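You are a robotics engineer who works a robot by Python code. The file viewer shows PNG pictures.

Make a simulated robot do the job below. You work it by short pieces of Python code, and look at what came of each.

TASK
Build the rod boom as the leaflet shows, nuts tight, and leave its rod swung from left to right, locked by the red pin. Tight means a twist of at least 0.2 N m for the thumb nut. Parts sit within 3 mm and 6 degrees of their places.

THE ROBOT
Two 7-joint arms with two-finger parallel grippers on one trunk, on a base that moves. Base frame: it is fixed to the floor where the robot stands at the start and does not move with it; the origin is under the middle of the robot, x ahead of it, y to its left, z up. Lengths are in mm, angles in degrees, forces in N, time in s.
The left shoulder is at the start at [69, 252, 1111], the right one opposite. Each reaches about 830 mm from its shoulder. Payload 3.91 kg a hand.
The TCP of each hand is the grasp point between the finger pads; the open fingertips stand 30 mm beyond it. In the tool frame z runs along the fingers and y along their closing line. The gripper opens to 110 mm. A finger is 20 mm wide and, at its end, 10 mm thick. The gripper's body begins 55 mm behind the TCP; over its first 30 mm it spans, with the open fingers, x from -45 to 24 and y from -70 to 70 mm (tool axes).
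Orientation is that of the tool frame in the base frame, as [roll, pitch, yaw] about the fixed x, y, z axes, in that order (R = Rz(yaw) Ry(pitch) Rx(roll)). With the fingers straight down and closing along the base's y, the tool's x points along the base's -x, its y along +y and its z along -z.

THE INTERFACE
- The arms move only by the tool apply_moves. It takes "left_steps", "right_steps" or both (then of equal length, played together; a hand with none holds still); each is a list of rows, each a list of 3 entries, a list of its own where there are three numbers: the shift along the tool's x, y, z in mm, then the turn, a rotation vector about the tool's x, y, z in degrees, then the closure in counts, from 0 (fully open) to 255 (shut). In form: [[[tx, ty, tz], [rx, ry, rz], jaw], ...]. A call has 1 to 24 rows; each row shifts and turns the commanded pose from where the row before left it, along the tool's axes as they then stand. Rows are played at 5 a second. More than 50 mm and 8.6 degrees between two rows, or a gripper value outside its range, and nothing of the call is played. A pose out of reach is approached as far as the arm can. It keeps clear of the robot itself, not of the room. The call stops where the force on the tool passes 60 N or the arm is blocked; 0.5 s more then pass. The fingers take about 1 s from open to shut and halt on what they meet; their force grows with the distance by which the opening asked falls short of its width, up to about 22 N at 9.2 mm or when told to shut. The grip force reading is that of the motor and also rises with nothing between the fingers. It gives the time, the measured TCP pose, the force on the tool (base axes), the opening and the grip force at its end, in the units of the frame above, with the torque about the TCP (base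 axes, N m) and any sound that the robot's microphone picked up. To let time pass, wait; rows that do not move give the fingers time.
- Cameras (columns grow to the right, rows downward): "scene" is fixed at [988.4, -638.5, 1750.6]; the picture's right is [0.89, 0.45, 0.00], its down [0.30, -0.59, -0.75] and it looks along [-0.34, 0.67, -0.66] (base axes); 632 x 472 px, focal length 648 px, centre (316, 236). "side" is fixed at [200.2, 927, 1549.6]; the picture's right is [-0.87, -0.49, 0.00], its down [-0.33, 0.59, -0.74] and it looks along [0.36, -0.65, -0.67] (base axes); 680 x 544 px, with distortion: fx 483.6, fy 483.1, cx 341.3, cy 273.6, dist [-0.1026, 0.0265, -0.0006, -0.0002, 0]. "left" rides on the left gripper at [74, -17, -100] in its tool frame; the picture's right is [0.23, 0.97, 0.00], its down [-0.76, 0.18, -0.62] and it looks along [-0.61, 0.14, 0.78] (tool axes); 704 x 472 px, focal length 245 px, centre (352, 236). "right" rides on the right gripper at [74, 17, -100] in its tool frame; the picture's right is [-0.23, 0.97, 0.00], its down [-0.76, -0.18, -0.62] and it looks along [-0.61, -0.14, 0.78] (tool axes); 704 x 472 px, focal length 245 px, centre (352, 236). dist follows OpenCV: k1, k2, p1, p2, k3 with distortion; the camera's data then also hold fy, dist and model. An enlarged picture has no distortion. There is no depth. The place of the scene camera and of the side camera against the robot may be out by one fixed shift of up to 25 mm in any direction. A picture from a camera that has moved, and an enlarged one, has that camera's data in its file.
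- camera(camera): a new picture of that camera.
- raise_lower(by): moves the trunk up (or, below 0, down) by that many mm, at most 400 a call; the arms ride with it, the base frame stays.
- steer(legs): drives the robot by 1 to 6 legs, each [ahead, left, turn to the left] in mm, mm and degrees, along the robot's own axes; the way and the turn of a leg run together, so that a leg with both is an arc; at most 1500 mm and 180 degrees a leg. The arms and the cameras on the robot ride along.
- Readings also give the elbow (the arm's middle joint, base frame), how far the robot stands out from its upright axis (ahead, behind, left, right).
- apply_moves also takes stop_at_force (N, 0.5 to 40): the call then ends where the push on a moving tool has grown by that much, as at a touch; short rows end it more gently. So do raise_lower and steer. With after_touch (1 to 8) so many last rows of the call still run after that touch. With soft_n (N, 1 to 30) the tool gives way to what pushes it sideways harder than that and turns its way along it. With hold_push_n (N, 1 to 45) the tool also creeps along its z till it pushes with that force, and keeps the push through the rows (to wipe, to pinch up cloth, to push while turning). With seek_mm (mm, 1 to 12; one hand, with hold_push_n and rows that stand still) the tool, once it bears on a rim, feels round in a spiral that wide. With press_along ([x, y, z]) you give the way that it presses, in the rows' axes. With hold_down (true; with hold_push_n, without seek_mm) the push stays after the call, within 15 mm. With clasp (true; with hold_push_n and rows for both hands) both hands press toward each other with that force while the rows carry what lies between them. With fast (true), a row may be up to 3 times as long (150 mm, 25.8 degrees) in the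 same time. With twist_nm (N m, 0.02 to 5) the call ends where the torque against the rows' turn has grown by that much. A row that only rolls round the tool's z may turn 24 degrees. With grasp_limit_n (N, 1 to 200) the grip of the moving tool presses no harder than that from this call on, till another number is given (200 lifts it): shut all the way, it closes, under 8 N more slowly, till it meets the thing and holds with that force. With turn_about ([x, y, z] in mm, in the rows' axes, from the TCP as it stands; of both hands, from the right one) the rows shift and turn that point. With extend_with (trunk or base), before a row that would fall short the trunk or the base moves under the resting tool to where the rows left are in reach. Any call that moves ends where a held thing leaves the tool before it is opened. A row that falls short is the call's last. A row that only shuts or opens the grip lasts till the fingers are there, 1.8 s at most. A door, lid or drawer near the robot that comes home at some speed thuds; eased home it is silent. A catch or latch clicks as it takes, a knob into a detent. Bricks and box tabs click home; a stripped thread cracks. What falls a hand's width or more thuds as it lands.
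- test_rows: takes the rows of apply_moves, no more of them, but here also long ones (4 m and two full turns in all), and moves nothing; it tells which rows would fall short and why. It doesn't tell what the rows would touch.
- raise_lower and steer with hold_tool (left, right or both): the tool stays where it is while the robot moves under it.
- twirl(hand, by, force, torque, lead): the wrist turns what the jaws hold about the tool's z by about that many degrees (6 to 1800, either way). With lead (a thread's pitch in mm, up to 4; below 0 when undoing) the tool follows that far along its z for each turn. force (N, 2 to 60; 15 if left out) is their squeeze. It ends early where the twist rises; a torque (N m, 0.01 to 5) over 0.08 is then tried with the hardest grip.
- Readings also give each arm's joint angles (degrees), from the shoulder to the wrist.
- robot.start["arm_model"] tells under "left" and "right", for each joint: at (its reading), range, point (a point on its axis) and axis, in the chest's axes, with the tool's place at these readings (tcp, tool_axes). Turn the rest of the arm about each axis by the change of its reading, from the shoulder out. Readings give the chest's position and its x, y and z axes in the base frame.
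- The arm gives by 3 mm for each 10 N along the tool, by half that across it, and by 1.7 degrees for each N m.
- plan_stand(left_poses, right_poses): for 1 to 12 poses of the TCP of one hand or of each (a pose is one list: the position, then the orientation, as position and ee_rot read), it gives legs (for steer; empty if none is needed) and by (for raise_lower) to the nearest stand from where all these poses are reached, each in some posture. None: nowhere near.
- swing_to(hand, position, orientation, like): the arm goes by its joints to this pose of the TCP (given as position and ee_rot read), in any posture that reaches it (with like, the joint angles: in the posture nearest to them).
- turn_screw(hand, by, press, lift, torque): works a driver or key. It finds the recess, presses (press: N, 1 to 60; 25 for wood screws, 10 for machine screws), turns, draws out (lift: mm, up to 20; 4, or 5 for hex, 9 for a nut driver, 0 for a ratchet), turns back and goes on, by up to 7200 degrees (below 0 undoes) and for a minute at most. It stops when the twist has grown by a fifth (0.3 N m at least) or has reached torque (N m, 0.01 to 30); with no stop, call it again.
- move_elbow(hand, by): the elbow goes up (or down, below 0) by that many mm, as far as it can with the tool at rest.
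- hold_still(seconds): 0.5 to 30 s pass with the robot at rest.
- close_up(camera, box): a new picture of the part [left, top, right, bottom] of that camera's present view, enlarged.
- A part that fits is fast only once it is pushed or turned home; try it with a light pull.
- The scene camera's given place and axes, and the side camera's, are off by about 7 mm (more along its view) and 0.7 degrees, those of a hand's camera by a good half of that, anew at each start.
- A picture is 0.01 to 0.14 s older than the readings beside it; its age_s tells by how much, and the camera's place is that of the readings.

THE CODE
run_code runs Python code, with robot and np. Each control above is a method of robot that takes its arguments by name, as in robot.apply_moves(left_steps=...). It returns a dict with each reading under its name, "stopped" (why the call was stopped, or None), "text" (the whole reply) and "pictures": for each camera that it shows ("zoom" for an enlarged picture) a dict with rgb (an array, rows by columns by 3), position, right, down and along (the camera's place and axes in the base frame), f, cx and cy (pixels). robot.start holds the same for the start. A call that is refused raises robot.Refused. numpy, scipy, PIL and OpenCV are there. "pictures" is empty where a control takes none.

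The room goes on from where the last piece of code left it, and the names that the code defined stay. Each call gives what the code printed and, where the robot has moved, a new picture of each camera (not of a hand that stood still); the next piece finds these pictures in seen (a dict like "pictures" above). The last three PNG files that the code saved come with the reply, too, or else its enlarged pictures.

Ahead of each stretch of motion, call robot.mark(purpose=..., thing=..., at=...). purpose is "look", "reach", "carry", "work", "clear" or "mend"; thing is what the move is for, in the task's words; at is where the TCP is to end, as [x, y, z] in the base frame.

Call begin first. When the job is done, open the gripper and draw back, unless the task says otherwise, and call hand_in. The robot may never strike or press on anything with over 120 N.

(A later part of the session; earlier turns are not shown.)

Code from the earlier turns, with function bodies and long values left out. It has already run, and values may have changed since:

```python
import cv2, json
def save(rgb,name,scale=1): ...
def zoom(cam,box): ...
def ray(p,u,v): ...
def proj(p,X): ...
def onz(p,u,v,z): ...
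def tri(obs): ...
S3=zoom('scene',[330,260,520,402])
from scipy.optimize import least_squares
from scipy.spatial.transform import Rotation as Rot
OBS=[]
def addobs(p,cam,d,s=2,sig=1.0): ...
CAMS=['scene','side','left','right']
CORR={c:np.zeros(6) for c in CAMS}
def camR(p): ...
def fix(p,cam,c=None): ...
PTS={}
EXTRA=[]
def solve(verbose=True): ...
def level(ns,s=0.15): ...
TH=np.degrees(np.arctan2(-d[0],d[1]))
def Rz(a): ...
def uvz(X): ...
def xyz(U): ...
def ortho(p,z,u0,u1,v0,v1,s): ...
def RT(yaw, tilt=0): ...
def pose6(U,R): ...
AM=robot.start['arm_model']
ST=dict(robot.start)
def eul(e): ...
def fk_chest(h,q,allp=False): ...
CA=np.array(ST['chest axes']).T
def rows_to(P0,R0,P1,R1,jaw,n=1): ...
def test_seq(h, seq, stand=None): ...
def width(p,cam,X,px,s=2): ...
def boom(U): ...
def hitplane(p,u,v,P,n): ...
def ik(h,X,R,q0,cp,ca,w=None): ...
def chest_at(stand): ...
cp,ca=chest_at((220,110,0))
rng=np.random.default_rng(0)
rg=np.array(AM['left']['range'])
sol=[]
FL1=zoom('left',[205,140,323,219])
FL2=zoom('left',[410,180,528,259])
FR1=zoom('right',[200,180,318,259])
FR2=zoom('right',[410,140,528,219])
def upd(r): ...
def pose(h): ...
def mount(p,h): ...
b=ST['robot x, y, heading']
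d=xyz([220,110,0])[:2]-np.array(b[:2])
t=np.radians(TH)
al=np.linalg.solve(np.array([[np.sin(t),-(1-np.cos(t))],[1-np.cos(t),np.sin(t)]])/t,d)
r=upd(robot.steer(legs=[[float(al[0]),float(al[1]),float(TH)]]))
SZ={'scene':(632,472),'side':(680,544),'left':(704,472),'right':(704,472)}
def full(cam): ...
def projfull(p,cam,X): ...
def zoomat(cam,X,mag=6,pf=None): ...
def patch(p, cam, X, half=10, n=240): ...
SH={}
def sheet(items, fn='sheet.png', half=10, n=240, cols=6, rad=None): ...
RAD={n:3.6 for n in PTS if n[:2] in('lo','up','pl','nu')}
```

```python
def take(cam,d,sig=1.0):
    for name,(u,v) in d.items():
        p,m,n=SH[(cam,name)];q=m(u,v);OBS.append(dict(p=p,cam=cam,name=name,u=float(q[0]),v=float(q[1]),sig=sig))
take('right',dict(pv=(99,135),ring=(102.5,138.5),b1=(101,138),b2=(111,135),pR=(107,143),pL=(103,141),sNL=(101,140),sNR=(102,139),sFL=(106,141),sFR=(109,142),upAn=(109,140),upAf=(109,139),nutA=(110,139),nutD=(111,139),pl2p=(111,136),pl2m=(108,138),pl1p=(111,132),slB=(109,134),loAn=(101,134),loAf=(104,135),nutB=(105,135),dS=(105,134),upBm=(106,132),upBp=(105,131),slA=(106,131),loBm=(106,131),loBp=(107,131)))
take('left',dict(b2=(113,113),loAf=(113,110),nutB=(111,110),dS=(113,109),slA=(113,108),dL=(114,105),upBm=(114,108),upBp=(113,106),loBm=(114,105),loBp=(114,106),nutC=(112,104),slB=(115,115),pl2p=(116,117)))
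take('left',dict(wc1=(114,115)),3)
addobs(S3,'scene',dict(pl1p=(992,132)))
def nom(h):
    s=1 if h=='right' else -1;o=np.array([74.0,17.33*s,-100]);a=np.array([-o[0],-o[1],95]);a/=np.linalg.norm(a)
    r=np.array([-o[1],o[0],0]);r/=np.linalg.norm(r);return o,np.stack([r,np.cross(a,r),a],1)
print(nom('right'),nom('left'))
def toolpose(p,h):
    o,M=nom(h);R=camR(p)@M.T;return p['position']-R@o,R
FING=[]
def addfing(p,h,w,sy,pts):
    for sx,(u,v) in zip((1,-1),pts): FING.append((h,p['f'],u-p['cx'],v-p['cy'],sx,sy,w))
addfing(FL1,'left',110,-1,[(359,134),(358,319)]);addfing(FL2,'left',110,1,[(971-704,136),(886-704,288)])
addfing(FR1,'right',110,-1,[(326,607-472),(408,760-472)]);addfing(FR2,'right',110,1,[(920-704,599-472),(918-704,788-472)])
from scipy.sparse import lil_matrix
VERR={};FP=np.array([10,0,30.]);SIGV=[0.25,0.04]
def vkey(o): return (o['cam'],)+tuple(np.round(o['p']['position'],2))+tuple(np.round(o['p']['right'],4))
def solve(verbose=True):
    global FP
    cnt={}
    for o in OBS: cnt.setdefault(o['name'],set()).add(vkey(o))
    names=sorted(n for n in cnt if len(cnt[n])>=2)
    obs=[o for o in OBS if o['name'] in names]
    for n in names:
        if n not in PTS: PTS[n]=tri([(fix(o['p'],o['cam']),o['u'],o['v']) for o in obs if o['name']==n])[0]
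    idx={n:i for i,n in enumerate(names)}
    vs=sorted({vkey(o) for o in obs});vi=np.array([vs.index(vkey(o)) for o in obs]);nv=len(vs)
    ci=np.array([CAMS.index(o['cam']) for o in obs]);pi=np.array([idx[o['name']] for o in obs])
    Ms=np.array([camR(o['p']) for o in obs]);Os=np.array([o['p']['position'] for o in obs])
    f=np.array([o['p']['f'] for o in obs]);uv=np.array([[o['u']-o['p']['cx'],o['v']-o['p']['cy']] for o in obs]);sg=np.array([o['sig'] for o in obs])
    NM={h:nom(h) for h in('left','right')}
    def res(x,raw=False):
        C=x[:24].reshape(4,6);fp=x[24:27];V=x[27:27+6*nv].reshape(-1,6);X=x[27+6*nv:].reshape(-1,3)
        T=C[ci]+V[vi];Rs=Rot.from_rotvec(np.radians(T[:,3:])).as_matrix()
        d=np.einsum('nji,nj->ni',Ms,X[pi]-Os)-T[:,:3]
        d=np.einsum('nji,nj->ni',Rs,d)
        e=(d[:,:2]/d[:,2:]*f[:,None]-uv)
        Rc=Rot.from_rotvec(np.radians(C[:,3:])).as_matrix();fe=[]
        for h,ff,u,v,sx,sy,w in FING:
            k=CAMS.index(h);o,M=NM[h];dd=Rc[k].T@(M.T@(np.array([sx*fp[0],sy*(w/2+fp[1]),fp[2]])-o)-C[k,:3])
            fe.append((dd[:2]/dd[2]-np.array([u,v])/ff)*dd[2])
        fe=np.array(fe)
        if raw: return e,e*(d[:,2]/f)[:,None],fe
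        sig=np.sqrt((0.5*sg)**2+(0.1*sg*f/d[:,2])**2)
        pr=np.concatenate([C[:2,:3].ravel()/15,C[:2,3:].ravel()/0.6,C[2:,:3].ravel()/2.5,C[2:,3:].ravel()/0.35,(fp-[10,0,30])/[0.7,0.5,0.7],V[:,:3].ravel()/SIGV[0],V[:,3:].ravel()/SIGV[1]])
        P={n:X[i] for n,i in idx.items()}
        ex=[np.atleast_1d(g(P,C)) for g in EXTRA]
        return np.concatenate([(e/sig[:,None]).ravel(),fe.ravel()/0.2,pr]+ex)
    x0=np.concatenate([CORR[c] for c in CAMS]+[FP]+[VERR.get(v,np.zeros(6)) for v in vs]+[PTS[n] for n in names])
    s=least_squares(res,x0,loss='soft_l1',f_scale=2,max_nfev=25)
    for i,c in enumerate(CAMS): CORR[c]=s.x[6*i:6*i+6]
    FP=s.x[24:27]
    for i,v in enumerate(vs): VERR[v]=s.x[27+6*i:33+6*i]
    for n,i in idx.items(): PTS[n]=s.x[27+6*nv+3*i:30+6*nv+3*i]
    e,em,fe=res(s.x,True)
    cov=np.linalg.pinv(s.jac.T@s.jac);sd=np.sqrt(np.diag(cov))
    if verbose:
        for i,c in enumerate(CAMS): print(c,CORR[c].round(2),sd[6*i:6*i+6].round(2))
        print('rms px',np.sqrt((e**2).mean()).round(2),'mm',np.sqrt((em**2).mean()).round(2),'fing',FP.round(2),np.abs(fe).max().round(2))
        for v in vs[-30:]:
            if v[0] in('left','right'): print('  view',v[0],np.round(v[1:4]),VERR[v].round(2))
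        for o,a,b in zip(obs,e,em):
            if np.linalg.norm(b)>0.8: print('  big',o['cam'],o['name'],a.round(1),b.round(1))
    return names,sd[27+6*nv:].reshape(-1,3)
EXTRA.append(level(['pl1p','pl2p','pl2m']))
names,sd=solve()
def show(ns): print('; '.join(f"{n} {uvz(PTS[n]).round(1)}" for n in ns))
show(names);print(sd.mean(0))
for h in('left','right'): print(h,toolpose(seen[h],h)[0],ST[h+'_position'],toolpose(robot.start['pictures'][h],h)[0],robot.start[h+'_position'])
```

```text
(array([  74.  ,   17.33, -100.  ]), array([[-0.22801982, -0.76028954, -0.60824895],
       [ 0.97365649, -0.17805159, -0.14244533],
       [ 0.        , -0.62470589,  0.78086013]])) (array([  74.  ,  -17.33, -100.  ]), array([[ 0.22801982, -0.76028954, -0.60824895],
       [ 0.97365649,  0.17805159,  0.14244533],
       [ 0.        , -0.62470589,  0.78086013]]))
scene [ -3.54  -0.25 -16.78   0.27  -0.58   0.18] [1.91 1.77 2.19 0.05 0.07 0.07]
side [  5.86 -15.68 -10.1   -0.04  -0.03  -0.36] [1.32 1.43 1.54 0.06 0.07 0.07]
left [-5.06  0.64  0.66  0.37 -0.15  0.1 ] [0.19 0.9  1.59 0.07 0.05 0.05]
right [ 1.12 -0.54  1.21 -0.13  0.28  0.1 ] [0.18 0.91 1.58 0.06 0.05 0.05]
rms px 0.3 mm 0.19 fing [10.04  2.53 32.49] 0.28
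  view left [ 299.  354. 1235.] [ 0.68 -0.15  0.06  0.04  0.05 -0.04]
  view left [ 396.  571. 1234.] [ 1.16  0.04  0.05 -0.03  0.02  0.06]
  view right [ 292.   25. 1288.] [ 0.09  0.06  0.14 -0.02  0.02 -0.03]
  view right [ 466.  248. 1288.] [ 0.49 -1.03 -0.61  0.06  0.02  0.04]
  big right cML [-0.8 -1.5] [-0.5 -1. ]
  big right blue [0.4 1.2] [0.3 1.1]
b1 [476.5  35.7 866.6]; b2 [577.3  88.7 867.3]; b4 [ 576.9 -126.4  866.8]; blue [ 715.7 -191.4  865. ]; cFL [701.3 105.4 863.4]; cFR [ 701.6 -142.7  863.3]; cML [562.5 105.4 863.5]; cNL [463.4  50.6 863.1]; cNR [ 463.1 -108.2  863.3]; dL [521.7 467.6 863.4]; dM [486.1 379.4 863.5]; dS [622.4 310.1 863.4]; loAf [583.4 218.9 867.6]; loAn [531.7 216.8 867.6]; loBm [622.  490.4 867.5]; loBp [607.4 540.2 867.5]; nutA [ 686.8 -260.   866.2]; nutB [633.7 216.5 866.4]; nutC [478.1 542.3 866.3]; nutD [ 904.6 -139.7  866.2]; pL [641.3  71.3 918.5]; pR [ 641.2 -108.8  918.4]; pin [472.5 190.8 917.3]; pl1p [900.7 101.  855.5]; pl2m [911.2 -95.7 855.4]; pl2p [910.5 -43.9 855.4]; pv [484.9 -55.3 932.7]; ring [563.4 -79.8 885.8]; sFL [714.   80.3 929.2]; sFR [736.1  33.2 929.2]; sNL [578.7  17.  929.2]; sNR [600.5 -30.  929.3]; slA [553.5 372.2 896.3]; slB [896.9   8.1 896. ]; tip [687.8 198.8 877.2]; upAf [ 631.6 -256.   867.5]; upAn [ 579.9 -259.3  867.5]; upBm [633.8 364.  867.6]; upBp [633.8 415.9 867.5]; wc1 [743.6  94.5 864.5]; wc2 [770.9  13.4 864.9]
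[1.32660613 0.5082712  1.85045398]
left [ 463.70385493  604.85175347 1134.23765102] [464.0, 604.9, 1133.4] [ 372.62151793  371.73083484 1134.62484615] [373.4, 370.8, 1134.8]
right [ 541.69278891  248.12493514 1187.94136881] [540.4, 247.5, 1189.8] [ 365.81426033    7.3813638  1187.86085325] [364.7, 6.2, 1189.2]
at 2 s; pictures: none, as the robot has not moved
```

```python
from scipy.spatial.transform import Slerp
JAW={'left':0,'right':0};LOG=[]
def cnt(w): return int(np.clip(round(255*(1-w/110)),0,255))
def cur(h):
    return toolpose(full(h),h)
def plan(h,wps,v=45,w=7.5,blend=40,start=None,jaw=None,jspan=(0,1),nmin=1,ease=True):
    # wps: list of (bench position, R in base); rounded corners, eased speed
    P0,R0=cur(h) if start is None else start
    Ps=[P0]+[xyz(p) for p,_ in wps];Rs=[R0]+[r for _,r in wps]
    sl=Slerp(np.arange(len(Rs)),Rot.from_matrix(np.array(Rs)))
    L=[max(np.linalg.norm(Ps[i+1]-Ps[i]),1e-6) for i in range(len(Ps)-1)]
    lin=lambda s:(lambda i:Ps[i]+(s-i)*(Ps[i+1]-Ps[i]))(min(int(s),len(L)-1))
    S=np.linspace(0,len(L),200*len(L)+1);X=np.array([lin(s) for s in S])
    for i in range(1,len(L)):
        a=min(blend/L[i-1],0.5);b=min(blend/L[i],0.5);m=(S>=i-a)&(S<=i+b);t=((S[m]-(i-a))/(a+b))[:,None]
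        X[m]=(1-t)**2*lin(i-a)+2*t*(1-t)*Ps[i]+t*t*lin(i+b)
    RR=sl(S);c=np.maximum(np.linalg.norm(np.diff(X,axis=0),axis=1)/v,np.degrees((RR[:-1].inv()*RR[1:]).magnitude())/w)+1e-9
    C=np.concatenate([[0],np.cumsum(c)]);n=max(nmin,int(np.ceil(C[-1])))
    while True:
        wt=np.minimum(np.minimum(np.arange(n)+1,n-np.arange(n))/2.5,1) if ease else np.ones(n)
        if wt.max()/wt.sum()*C[-1]<=1.0: break
        n+=1
    ss=np.interp(np.cumsum(wt)/wt.sum()*C[-1],C,S);rows=[];P,R=P0,R0
    j0=JAW[h];j1=j0 if jaw is None else jaw
    for k,s in enumerate(ss):
        P1=np.array([np.interp(s,S,X[:,i]) for i in range(3)]);R1=sl(min(s,len(L))).as_matrix()
        a=np.clip(((k+1)/n-jspan[0])/(jspan[1]-jspan[0]),0,1)
        rows+=rows_to(P,R,P1,R1,round(j0+(j1-j0)*a));P,R=P1,R1
    return rows
def rep(h,r=None):
    P,R=cur(h);e=Rot.from_matrix(Rz(-TH)@R@np.diag([-1.,1,-1])).as_euler('xyz',degrees=True)
    print(h,'cam-TCP',uvz(P).round(2),'rpy',e.round(2),'read',uvz(ST[h+'_position']).round(1),'F',uvz(ST[h+'_ft_force']).round(1),'M',uvz(ST[h+'_moment']).round(2),'w',ST[h+'_grip_width'],'gf',ST[h+'_grasp_force'],'q',np.round(ST[h+'_joint angles']),'t',ST['time_s'])
    LOG.append((h,P,R,dict(ST)))
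    if r is not None:
        ex={k:v for k,v in r.items() if k not in robot.start and k!='text'}
        if r['stopped'] or ex: print('  STOP',r['stopped'],ex)
def run(h,rows,check=True,quiet=False,**kw):
    if check and len(rows)<=24:
        t=robot.test_rows(**{h+'_steps':rows})['text']
        if 'every row' not in t: raise RuntimeError(t)
    for i in range(0,len(rows),24):
        r=upd(robot.apply_moves(**{h+'_steps':rows[i:i+24]},**kw));JAW[h]=rows[i:i+24][-1][2]
        if r['stopped']: break
    if not quiet: rep(h,r)
    return r
def mark(p,t,U): robot.mark(purpose=p,thing=t,at=[float(a) for a in xyz(U)])
def U(n): return uvz(PTS[n])
def tz(R): return Rz(-TH)@R[:,2]
Rg=RT(0,6);tip=U('slB')+[0,0,-16];G=tip-30*tz(Rg);H=G-42*tz(Rg)
mark('reach','black sleeve by the wall',G)
rows=plan('right',[([760,20,1060],RT(0,4)),(H,Rg)],jaw=cnt(45),blend=120);print(len(rows),H)
r=run('right',rows)
```

```text
11 [889.42141833   8.14371998 951.58331995]
right cam-TCP [891.35   8.15 952.71] rpy [-0.17 -6.19 -0.07] read [890.    8.7 952.2] F [0.7 0.2 0.2] M [-0.02  0.03  0.  ] w 45.3 gf 0.1 q [124.  10. -95.  51.  92. -86.  41.] t 5.0
  STOP None {"right joints allow a turn about the tool's z of": [130.0, -210.0]}
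at 5 s; pictures: scene, right, side
```

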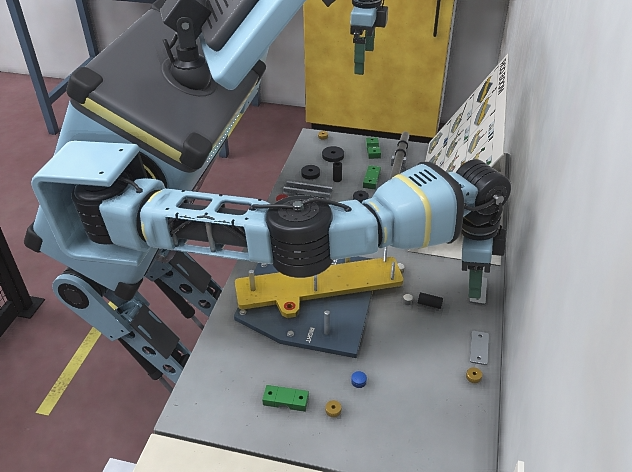

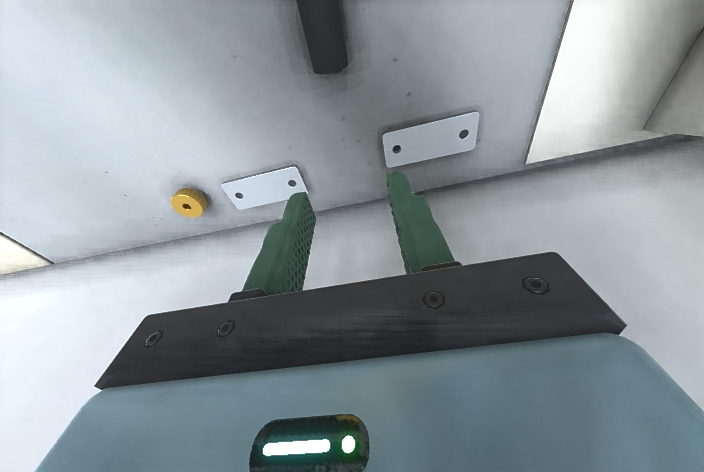

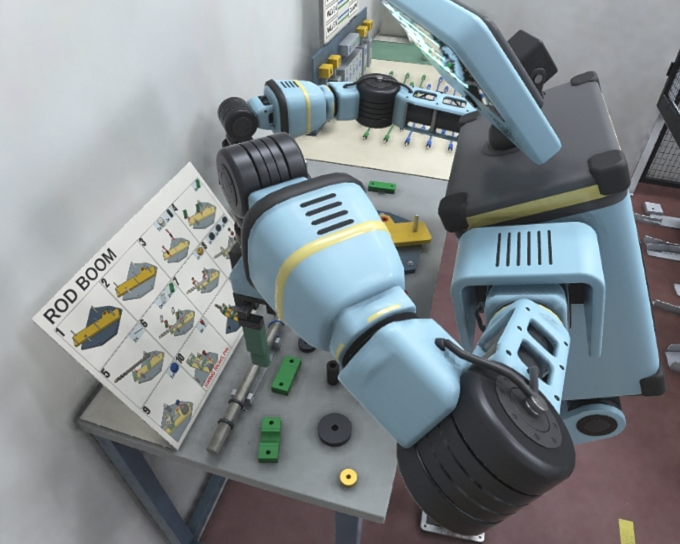

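```python
print(r['text'])
P,R=toolpose(seen['left'],'left')
P,R=np.array([541.69,248.12,1187.94]),eul([180,-0.1,-166.8])
for t,rv,j in rows:
    P=P+R@np.array(t);R=R@Rot.from_rotvec(np.radians(rv)).as_matrix();print(uvz(P).round(1),np.round(t,1),np.round(rv,1),j)
A=zoom('scene',[380,230,530,342]);B=zoom('right',[220,0,420,134]);C=zoom('scene',[400,130,560,280])
save(A['rgb'],'a.png',2);save(B['rgb'],'b.png',1.6);save(C['rgb'],'c.png',1.6)
```

```text
time_s: 5.0
left_position: [464.0, 604.6, 1133.8]
left_ee_rot: [179.9, 0.0, -166.9]
left_ft_force: [1.0, -0.5, 0.2]
left_moment: [0.0, 0.07, 0.03]
left_grip_width: 109.9
left_grasp_force: 0.2
left_joint angles: [11.9, 112.9, 44.8, 116.2, -58.3, 101.8, -138.1]
left_elbow: [192.4, 725.9, 1245.5]
right_position: [864.2, 212.9, 952.2]
right_ee_rot: [-179.8, 6.2, -166.7]
right_ft_force: [0.6, 0.3, 0.2]
right_moment: [-0.03, 0.02, 0.0]
right_grip_width: 45.3
right_grasp_force: 0.1
right_joint angles: [124.2, 10.0, -94.8, 51.4, 92.2, -85.6, 41.1]
right_elbow: [640.2, -25.6, 1136.0]
right joints allow a turn about the tool's z of: [130.0, -210.0]
trunk travel left (down, up): [-375.0, 139.0]
robot x, y, heading: [187.8, 156.4, 13.0]
stands out: [711.0, 300.0, 628.0, 351.0]
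chest position: [235.3, 172.3, 1119.3]
chest axes: [[0.8519, 0.1977, -0.4849], [-0.226, 0.9741, 0.0001], [0.4724, 0.1095, 0.8746]]
[ 597.   110.  1178.7] [-12.8  -7.    9.2] [-0.  -0.3 -0. ] 14
[ 622.4   96.  1160.2] [-25.4 -14.   18.6] [-0.  -0.6 -0. ] 27
[ 654.3   78.5 1137. ] [-31.6 -17.5  23.6] [-0.  -0.7 -0. ] 41
[ 686.2   61.2 1113.8] [-31.3 -17.3  24.1] [-0.  -0.8 -0. ] 55
[ 718.5   45.5 1089.9] [-31.3 -15.7  25.2] [-0.  -0.8 -0. ] 69
[ 751.1   32.1 1065. ] [-31.2 -13.4  26.5] [-0.  -0.8 -0. ] 82
[ 784.1   21.8 1039.2] [-31.1 -10.4  28. ] [-0.  -0.5 -0. ] 96
[ 817.1   15.4 1012.4] [-30.9  -6.5  29.3] [ 0.  -0.5  0. ] 110
[850.1  12.3 984.8] [-30.5  -3.2  30.3] [ 0.  -0.5  0. ] 124
[876.5   9.9 962.7] [-24.2  -2.4  24.5] [-0.  -0.4 -0. ] 137
[889.7   8.7 951.7] [-12.   -1.2  12.3] [ 0.  -0.2  0. ] 151
at 5 s; pictures: a.png, b.png, c.png
```

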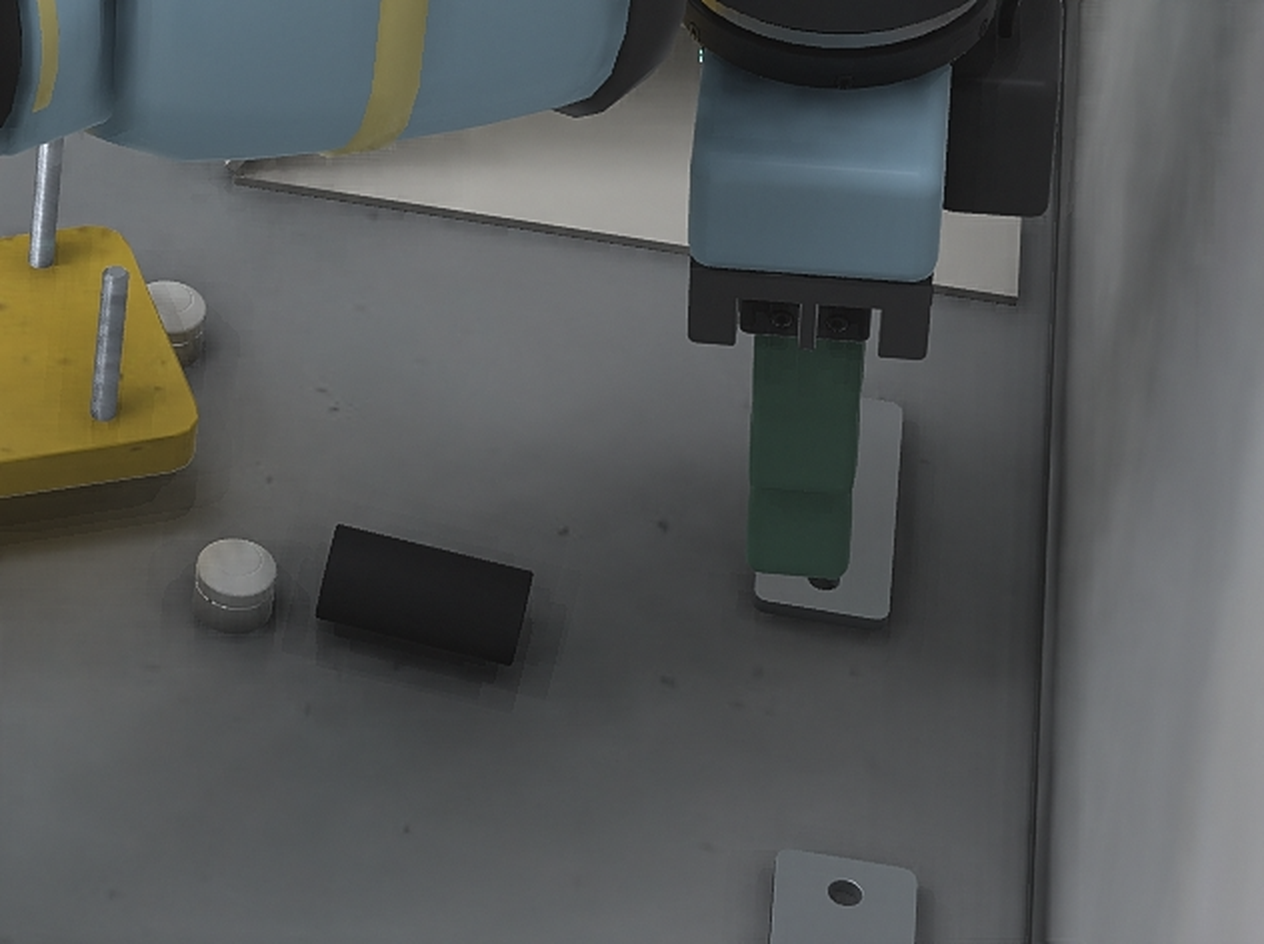

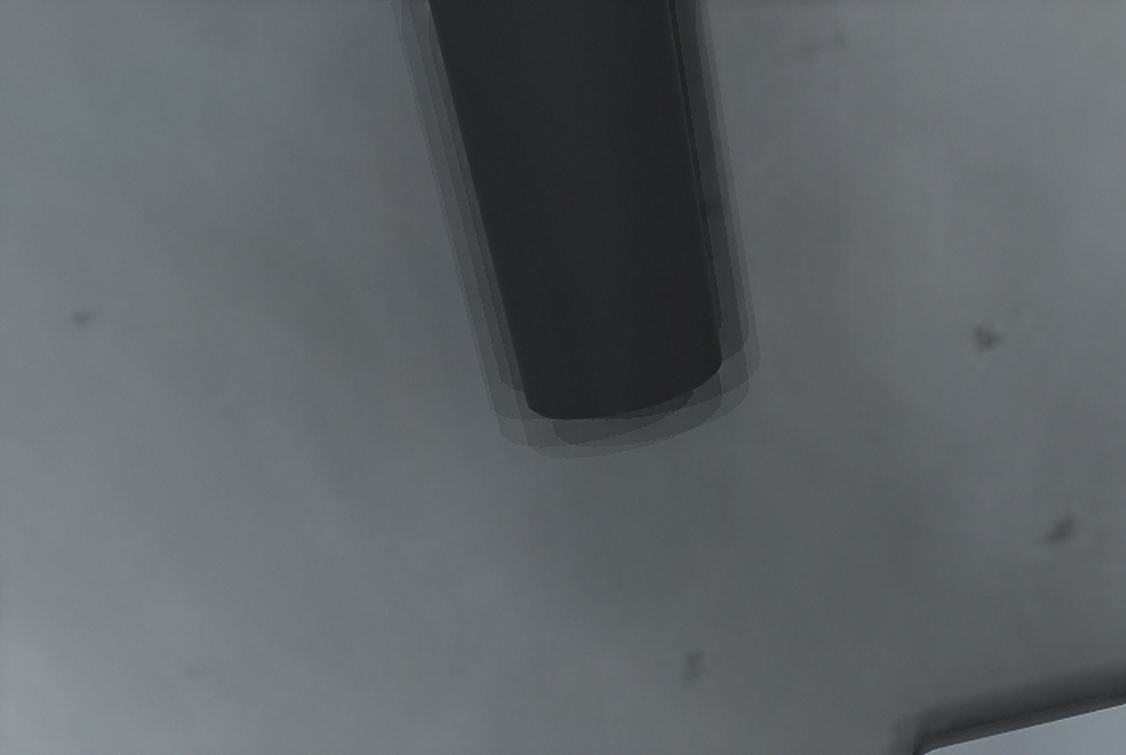

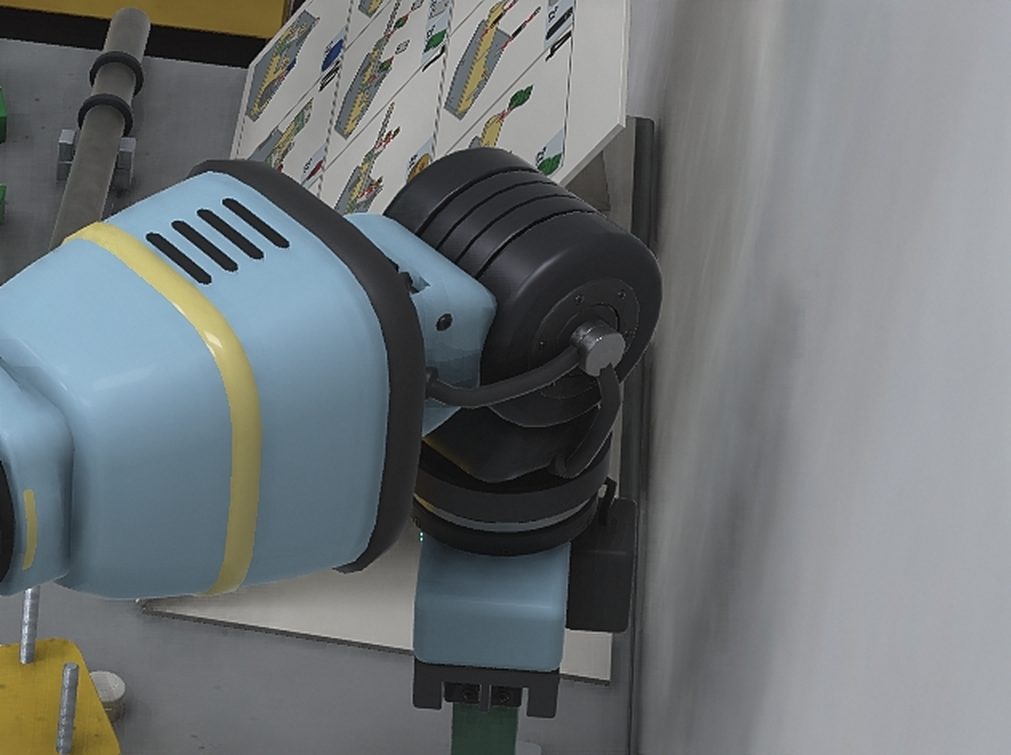

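```python
a=fix(A,'scene');ZT=853.4
e1,e2=[uvz(onz(a,u/2,v/2,ZT+10.75)) for u,v in[(327.5,570.5),(522.5,618.5)]];print(e1,e2,np.linalg.norm(e1-e2),np.degrees(np.arctan2(*(e2-e1)[1::-1])))
P,R=cur('right')
print('fingertip corners predicted in a.png',[ (2*proj(a,P+R@np.array([x,-45.3/2-8,30]))).round(0) for x in(10,-10)])
print('wc2',2*proj(a,PTS['wc2']))
PTS['pl1m']=xyz([900.3,49,855.5]);RAD['pl1m']=3.6
sheet([('right',n) for n in 'pl1p pl1m pl2p pl2m nutD'.split()]+[('scene',n) for n in 'pl2p pl2m nutD wc2 blue pR nutA'.split()])
F1=zoom('right',[270,170,388,249]);F2=zoom('right',[340,155,458,234]);save(np.hstack([F1['rgb'],F2['rgb']]),'f.png')
```

```text
[791.17287995  16.85326715 864.15      ] [835.39593462  12.15591619 864.15      ] 44.47183007737532 -6.063194686510979
fingertip corners predicted in a.png [array([774., 587.]), array([872., 596.])]
wc2 [236.02437638 564.11396965]
at 5 s; pictures: sheet.png, f.png
```

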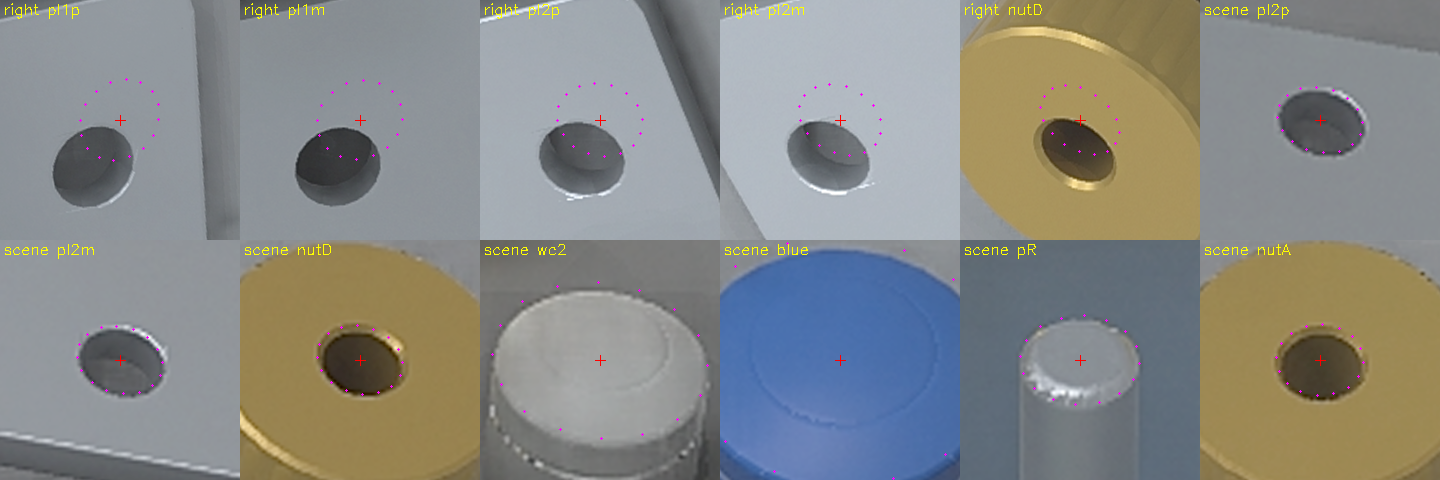

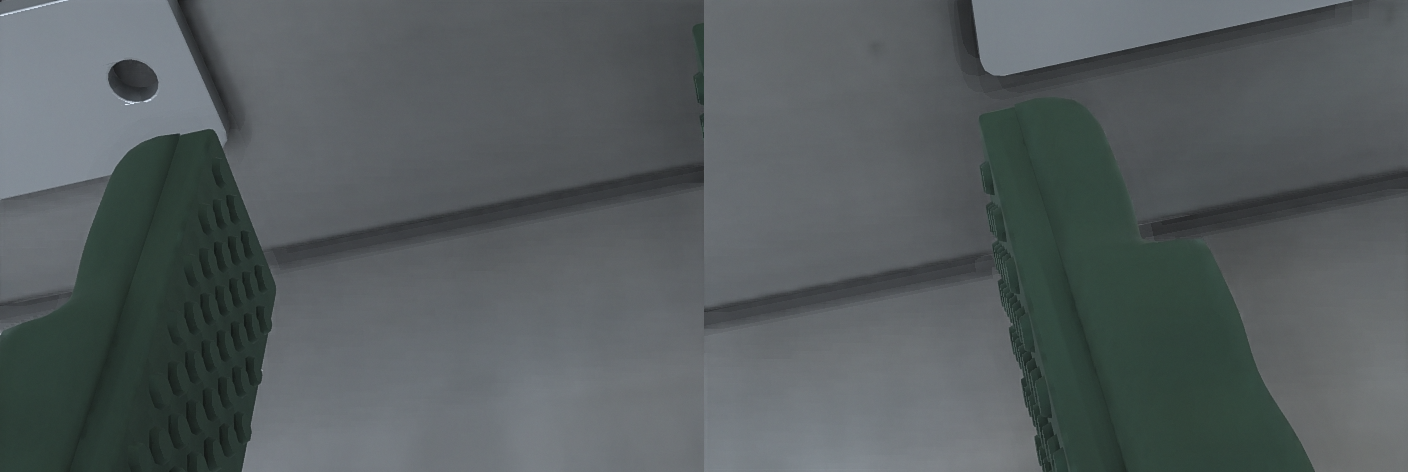

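```python
take('right',dict(pl1p=(93,167),pl1m=(98,166),pl2p=(102,159),pl2m=(108,157),nutD=(114,153)))
take('scene',dict(pl2p=(122,122),pl2m=(122,122),nutD=(122,120)))
addobs(A,'scene',dict(pl1m=(823,578)),sig=3)
addfing(F1,'right',45.3,-1,[(214,128),(276,289)]);addfing(F2,'right',45.3,1,[(275,114)])
SIGV[:]=[2.0,0.2]
def dist(a,b,d,s): return lambda P,C:(np.linalg.norm(P[a]-P[b])-d)/s
EXTRA[:]=EXTRA[:7]+[level(['pl1p','pl1m','pl2p','pl2m'])]+[dist(a,b,52,0.15) for a,b in[('sNL','sNR'),('sFL','sFR'),('loAn','loAf'),('loBm','loBp'),('upAn','upAf'),('upBm','upBp'),('pl2p','pl2m'),('pl1p','pl1m')]]
names,sd=solve();show(names)
```

```text
scene [ -1.07   2.68 -21.23   0.23  -0.51   0.18] [3.04 2.44 2.84 0.19 0.21 0.2 ]
side [  3.06 -15.07  -9.    -0.01  -0.04  -0.27] [2.63 2.42 2.56 0.19 0.21 0.2 ]
left [-4.89  1.46  2.96  0.3  -0.2   0.08] [0.42 0.57 0.77 0.15 0.14 0.09]
right [ 1.    0.56  3.89 -0.12  0.29  0.09] [0.36 0.55 0.82 0.14 0.13 0.08]
rms px 0.29 mm 0.18 fing [ 9.74  0.76 29.78] 0.17
  view left [ 299.  354. 1235.] [ 0.02  0.55  0.86  0.11  0.01 -0.01]
  view left [ 396.  571. 1234.] [-0.24  0.48  0.85 -0.02  0.01  0.08]
  view right [ 292.   25. 1288.] [-0.36  0.61  0.15 -0.06 -0.02  0.  ]
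  view right [ 466.  248. 1288.] [ 0.03 -0.57 -0.56 -0.05 -0.04  0.07]
  view right [ 780.  211. 1044.] [ 0.34 -1.27 -1.06  0.08  0.1  -0.08]
  big right cML [-0.9 -1.4] [-0.6 -0.9]
  big right blue [0.3 1.2] [0.2 1.1]
  big right wc2 [0. 1.] [0.  0.9]
b1 [479.7  33.9 864.3]; b2 [580.8  86.9 865. ]; b4 [ 580.3 -129.   864.5]; blue [ 719.5 -194.2  862.8]; cFL [705.3 103.5 861.1]; cFR [ 705.4 -145.4  861.1]; cML [566.  103.6 861.3]; cNL [466.5  48.8 860.8]; cNR [ 466.1 -110.5  861. ]; dL [525.4 466.9 861.2]; dM [489.6 378.5 861.2]; dS [626.2 308.9 861.2]; loAf [587.1 217.5 865.3]; loAn [535.1 215.4 865.3]; loBm [625.9 489.6 865.3]; loBp [611.3 539.5 865.3]; nutA [ 690.5 -263.1  864.1]; nutB [637.4 215.1 864.2]; nutC [481.7 541.7 864.1]; nutD [ 909.1 -142.6  864.1]; pL [644.9  69.4 916.4]; pR [ 644.8 -111.3  916.4]; pin [475.8 189.5 915.1]; pl1m [905.2  46.9 853.3]; pl1p [905.3  98.9 853.4]; pl2m [915.8 -98.6 853.3]; pl2p [915.1 -46.6 853.3]; pv [487.9 -57.3 930.6]; ring [566.8 -82.1 883.6]; sFL [718.   78.4 927.1]; sFR [740.   31.2 927.2]; sNL [582.   15.1 927.1]; sNR [603.9 -32.1 927.2]; slA [557.1 371.2 894.1]; slB [901.4   5.7 894.1]; tip [691.8 197.  875.1]; upAf [ 635.  -259.   865.3]; upAn [ 583.2 -262.3  865.3]; upBm [637.6 362.9 865.3]; upBp [637.6 415.  865.3]; wc1 [747.7  92.4 862.3]; wc2 [774.9  11.1 862.7]
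at 5 s; pictures: none, as the robot has not moved
```

```python
from scipy.ndimage import gaussian_filter, map_coordinates
ZT=851.2
RAD.update({n:3.5 for n in PTS if n[:2] in('lo','up')});RAD.update({n:3.7 for n in PTS if n[:2] in('pl','nu')});RAD.update(pv=3.7,pL=3.7,pR=3.7,sFL=1.9,sFR=1.9,sNL=1.9,sNR=1.9,ring=10.5,b1=4.3,b2=4.3,b4=4.3,dL=5.8,dM=5.8,dS=5.8)
LASTV={c:np.zeros(6) for c in CAMS}
def vk(p,cam): return vkey(dict(p=p,cam=cam))
def fix(p,cam,c=None):
    c=CORR[cam]+VERR.get(vk(p,cam),LASTV[cam]) if c is None else c
    M=camR(p);q=dict(p);q['position']=np.array(p['position'])+M@c[:3]
    q['right'],q['down'],q['along']=(M@Rot.from_rotvec(np.radians(c[3:])).as_matrix()).T
    return q
def cur(h,p=None):
    p=full(h) if p is None else p
    q=fix(p,h);o,M=nom(h);c=CORR[h];o2=o+M@c[:3];M2=M@Rot.from_rotvec(np.radians(c[3:])).as_matrix()
    R=camR(q)@M2.T;return q['position']-R@o2,R
def ell(p,cam,X,r_,half,n,nrm=(0,0,1),k=48):
    q=fix(p,cam);d=X-q['position'];D=np.linalg.norm(d);a=d/D;r=q['right']-a*(a@q['right']);r/=np.linalg.norm(r);dn=np.cross(a,r)
    nrm=np.array(nrm,float);e1=np.cross(nrm,[0.3,0.9,0.1]);e1/=np.linalg.norm(e1);e2=np.cross(nrm,e1)
    t=np.linspace(0,2*np.pi,k,endpoint=False);e=(np.outer(np.cos(t),e1)+np.outer(np.sin(t),e2))*r_;s=D/(D+e@a)*n/2/half
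    return np.stack([e@r*s,e@dn*s],1)
def fitcirc(im,E,rng):
    g=gaussian_filter(np.log(im.astype(float)+12),(1.5,1.5,0));gy,gx=np.gradient(g,axis=(0,1));n=im.shape[0]
    T=np.roll(E,-1,0)-np.roll(E,1,0);N=np.stack([T[:,1],-T[:,0]],1);N/=np.linalg.norm(N,axis=1)[:,None]
    def sc(c):
        P=c[:,None,:]+E[None]-0.5;s=0
        for ch in range(3):
            s=s+(map_coordinates(gx[...,ch],[P[...,1],P[...,0]],order=1)*N[:,0]+map_coordinates(gy[...,ch],[P[...,1],P[...,0]],order=1)*N[:,1])**2
        return (s**0.25).mean(1)
    c=np.array([n/2,n/2])
    for R_,st in((rng,2),(2,0.25)):
        a=np.arange(-R_,R_+.01,st);C=c+np.stack(np.meshgrid(a,a),-1).reshape(-1,2);s=sc(C);c=C[s.argmax()]
    return c
FIT={}
def sheet(items,fn='sheet.png',n=240,cols=6,rng=3.0):
    SH.clear();FIT.clear();ims=[];pf={}
    for cam,name in items:
        if cam not in pf: pf[cam]=full(cam)
        r_=RAD.get(name,3);half=max(8,r_+rng+1.5)
        X=PTS[name];p=zoomat(cam,X,6,pf[cam]);im,m=patch(p,cam,X,half,n);SH[(cam,name)]=(p,m,n)
        E=ell(p,cam,X,r_,half,n);c=fitcirc(im,E,rng*n/2/half);FIT[(cam,name)]=c
        im=np.clip(255*(im/255.)**0.7,0,255).astype(np.uint8).copy()
        for e in E[::2]: cv2.circle(im,tuple(int(x) for x in c+e),1,(255,0,255),-1)
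        cv2.drawMarker(im,(n//2,n//2),(255,0,0),0,8,1);cv2.putText(im,f'{cam} {name} {c[0]:.0f},{c[1]:.0f}',(3,14),0,0.5,(255,255,0),1);ims.append(im)
    cols=min(cols,len(ims))
    while len(ims)%cols: ims.append(np.zeros_like(ims[0]))
    save(np.vstack([np.hstack(ims[i:i+cols]) for i in range(0,len(ims),cols)]),fn)
def accept(cam,names=None,**over):
    if isinstance(names,str): names=names.split()
    d={n:tuple(c) for (k,n),c in FIT.items() if k==cam and (names is None or n in names)};d.update(over);take(cam,d)
def resect(cam):
    k=vk(full(cam),cam);obs=[o for o in OBS if vkey(o)==k and o['name'] in PTS]
    def res(v,raw=False):
        e=[]
        for o in obs:
            q=fix(o['p'],cam,CORR[cam]+v);e.append((proj(q,PTS[o['name']])-[o['u'],o['v']])*((PTS[o['name']]-q['position'])@q['along'])/q['f']/(1 if raw else 0.15*o['sig']))
        return np.array(e) if raw else np.concatenate([np.ravel(e),v[:3]/1.5,v[3:]/0.1])
    s=least_squares(res,np.zeros(6),loss='soft_l1');VERR[k]=s.x;LASTV[cam]=s.x.copy()
    print('view err',s.x.round(2),{o['name']:e.round(2).tolist() for o,e in zip(obs,res(s.x,True))})
resect('right')
a=fix(A,'scene');e1,e2=[uvz(onz(a,u/2,v/2,ZT+10.9)) for u,v in[(327.5,570.5),(522.5,618.5)]];print(e1,e2)
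SLC=(e1+e2)/2;SLY=np.degrees(np.arctan2(*(e2-e1)[1::-1]))
b=fix(B,'right');print('hand view sides',[uvz(onz(b,u/1.6,v/1.6,ZT+10.9)).round(1) for u,v in[(430,0),(528,405),(670,0),(722,362)]])
Rg=RT(SLY,30);G=SLC-(30-5.5)*tz(Rg);print(G,'low corner z',G[2]+(Rz(-TH)@Rg@[10,0,30])[2]-ZT)
def test(h,wps):
    P,R=cur(h);rows=[]
    for p,R1 in wps: rows+=rows_to(P,R,xyz(p),R1,JAW[h]);P,R=xyz(p),R1
    return robot.test_rows(**{h+'_steps':rows})['text']
for yaw in(-60,-75,-90,-105):
    Rp=RT(yaw,-60);Gp=U('pR')-24.5*tz(Rp)
    print(yaw,test('right',[(G,Rg),(G+[0,0,90],Rg),(Gp+[50,30,100],RT(yaw/2,-15)),(Gp+[0,0,50],Rp),(Gp+[0,0,-33],Rp)]))
```

```text
view err [ 0.5  -1.47 -1.05  0.03  0.06 -0.08] {'pl1p': [0.04, -0.04], 'pl1m': [-0.03, -0.01], 'pl2p': [-0.04, 0.01], 'pl2m': [-0.0, -0.02], 'nutD': [0.04, 0.04]}
[795.30498716  14.49614293 862.1       ] [839.65952658   9.76251572 862.1       ]
hand view sides [array([806.1,   2.5, 862.1]), array([838.5,   0.8, 862.1]), array([811.1,  24.3, 862.1]), array([839.6,  22.4, 862.1])]
[805.30142841  13.42929776 883.31762239] low corner z 1.136860279185612
-60 every row is in reach
-75 every row is in reach
-90 every row is in reach
-105 every row is in reach
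at 5 s; pictures: scene, side
```

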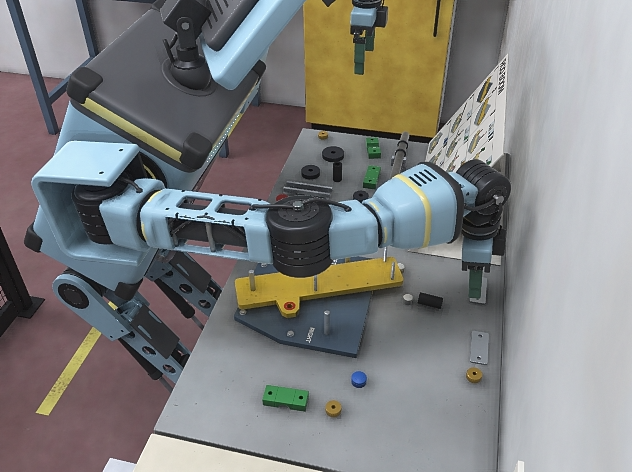

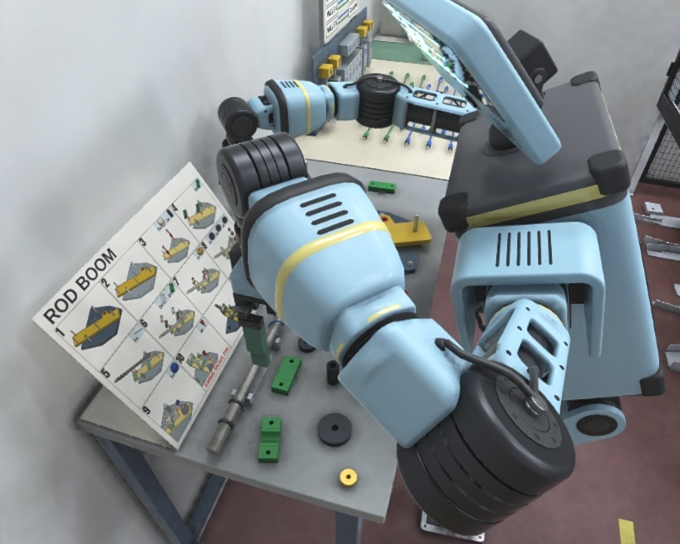

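```python
mark('mend','toppled black sleeve',G)
r=run('right',plan('right',[(G+[0,0,45],Rg)],v=20,w=5))
sheet([('right',n) for n in 'pl1p pl1m pl2p pl2m nutD wc2 wc1'.split()])
```

```text
right cam-TCP [804.99  14.74 928.51] rpy [  0.17 -29.88  -5.89] read [805.4  13.4 928.7] F [-0.2 -0.7  0.1] M [-0.02 -0.01  0.02] w 45.3 gf 0.1 q [ 127.   26. -103.  100.   65.  -76.   86.] t 6.9
  STOP None {"right joints allow a turn about the tool's z of": [150.0, -260.0]}
at 7 s; pictures: scene, right, side, sheet.png
```

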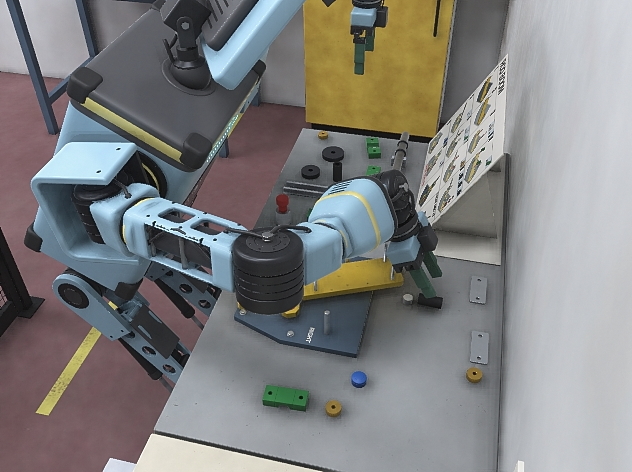

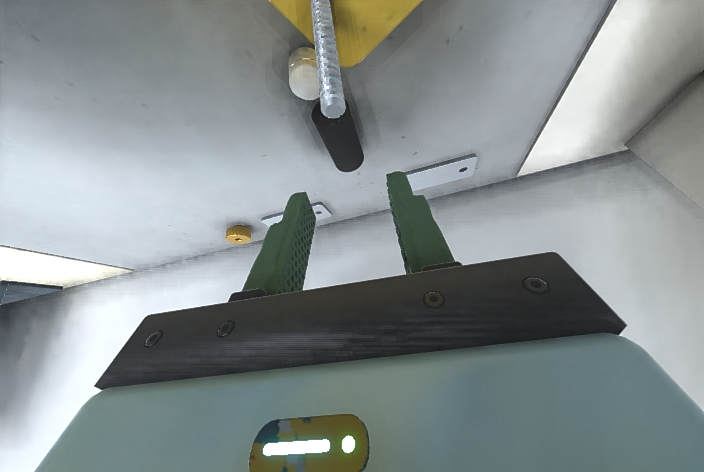

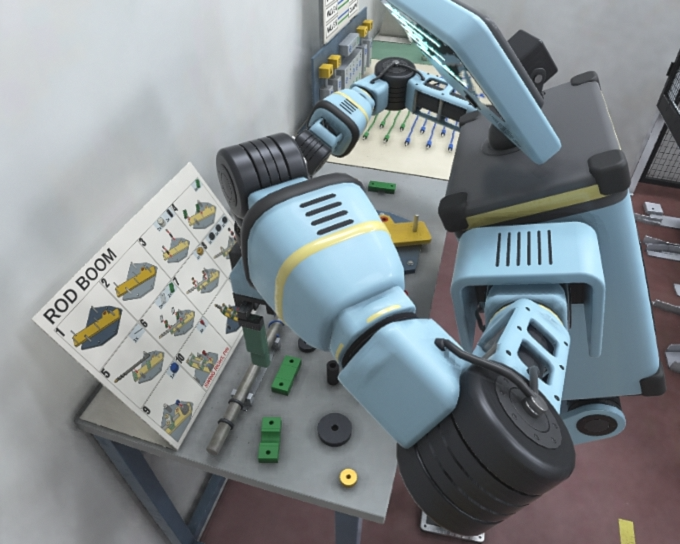

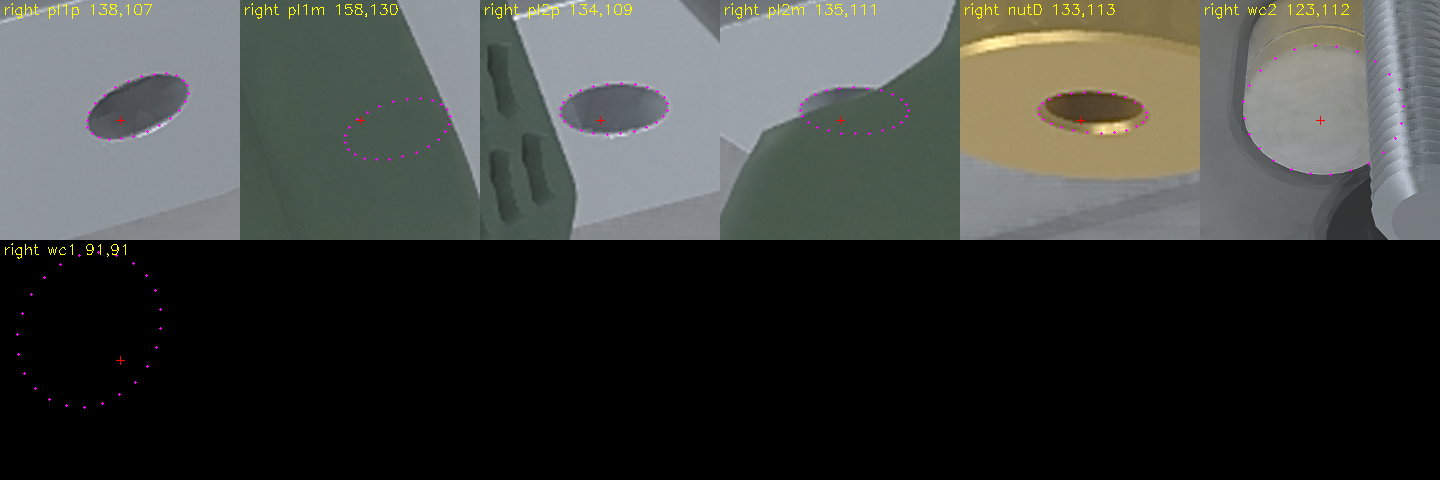

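```python
accept('right','pl1p pl2p nutD')
sheet([('right','sFR')],rng=3)
Z=zoom('right',[270,60,420,190]);save(Z['rgb'],'z.png',1.5)
```

```text
at 7 s; pictures: sheet.png, z.png
```

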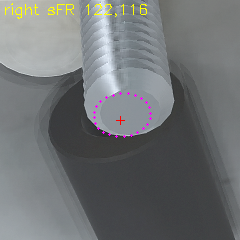

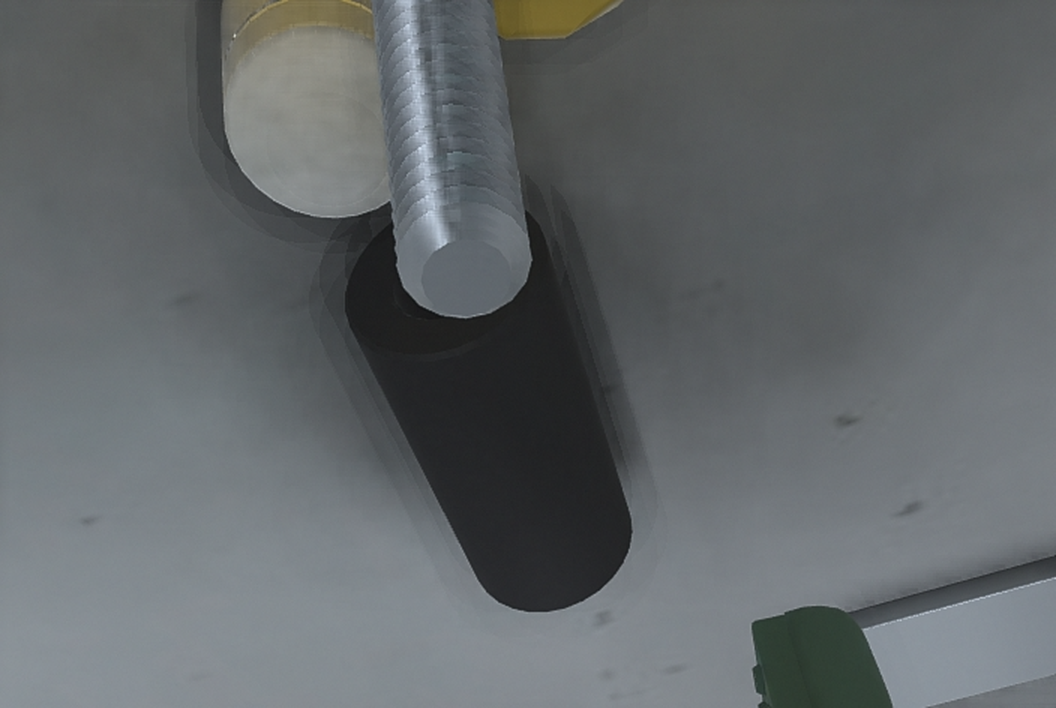

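```python
for n in('sFL','sFR','sNL','sNR'): RAD[n]=1.65
addobs(Z,'right',dict(sFR=(466,280)),s=1.5)
resect('right');rep('right')
z=fix(Z,'right');print('sides',[uvz(onz(z,u/1.5,v/1.5,ZT+10.9)).round(1) for u,v in[(355,335),(480,585),(545,240),(630,515)]])
G2=G+[0,0,0.8]
r=run('right',plan('right',[(G2,Rg)],v=10,jaw=cnt(38)),stop_at_force=5)
def grip(h,jaw=255,**kw):
    return run(h,[[[0,0,0],[0,0,0],jaw]],check=False,**kw)
if not r['stopped']: r=grip('right')
```

```text
view err [-0.14 -1.36 -0.42 -0.09 -0.04 -0.  ] {'pl1p': [-0.04, -0.0], 'pl2p': [0.04, 0.08], 'nutD': [-0.02, -0.02], 'sFR': [0.02, -0.06]}
right cam-TCP [805.42  13.7  928.5 ] rpy [  0.18 -29.98  -6.04] read [805.4  13.4 928.7] F [-0.2 -0.7  0.1] M [-0.02 -0.01  0.02] w 45.3 gf 0.1 q [ 127.   26. -103.  100.   65.  -76.   86.] t 6.9
sides [array([796.6,   3.1, 862.1]), array([841.1,   0.5, 862.1]), array([793.5,  25.3, 862.1]), array([836.4,  22.9, 862.1])]
right cam-TCP [805.32  11.73 884.25] rpy [ -0.1  -29.92  -6.31] read [803.8  10.9 886.3] F [-0.   1.1 -0.4] M [-0.01 -0.01  0.  ] w 38.9 gf 0.2 q [ 122.   25. -105.  100.   60.  -73.   89.] t 9.1
  STOP None {"right joints allow a turn about the tool's z of": [150.0, -270.0]}
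right cam-TCP [805.46  11.83 884.57] rpy [ -0.07 -29.93  -6.32] read [803.9  11.  886.6] F [ 0.6 -0.2  1.2] M [-0.   -0.01  0.03] w 20.5 gf 21.8 q [ 122.   25. -105.  100.   60.  -73.   89.] t 9.9
  STOP None {'left_mean force': [-0.17, 0.34, -0.02], 'right_mean force': [0.38, 0.14, 0.15], "right joints allow a turn about the tool's z of": [150.0, -270.0]}
at 10 s; pictures: scene, right, side
```

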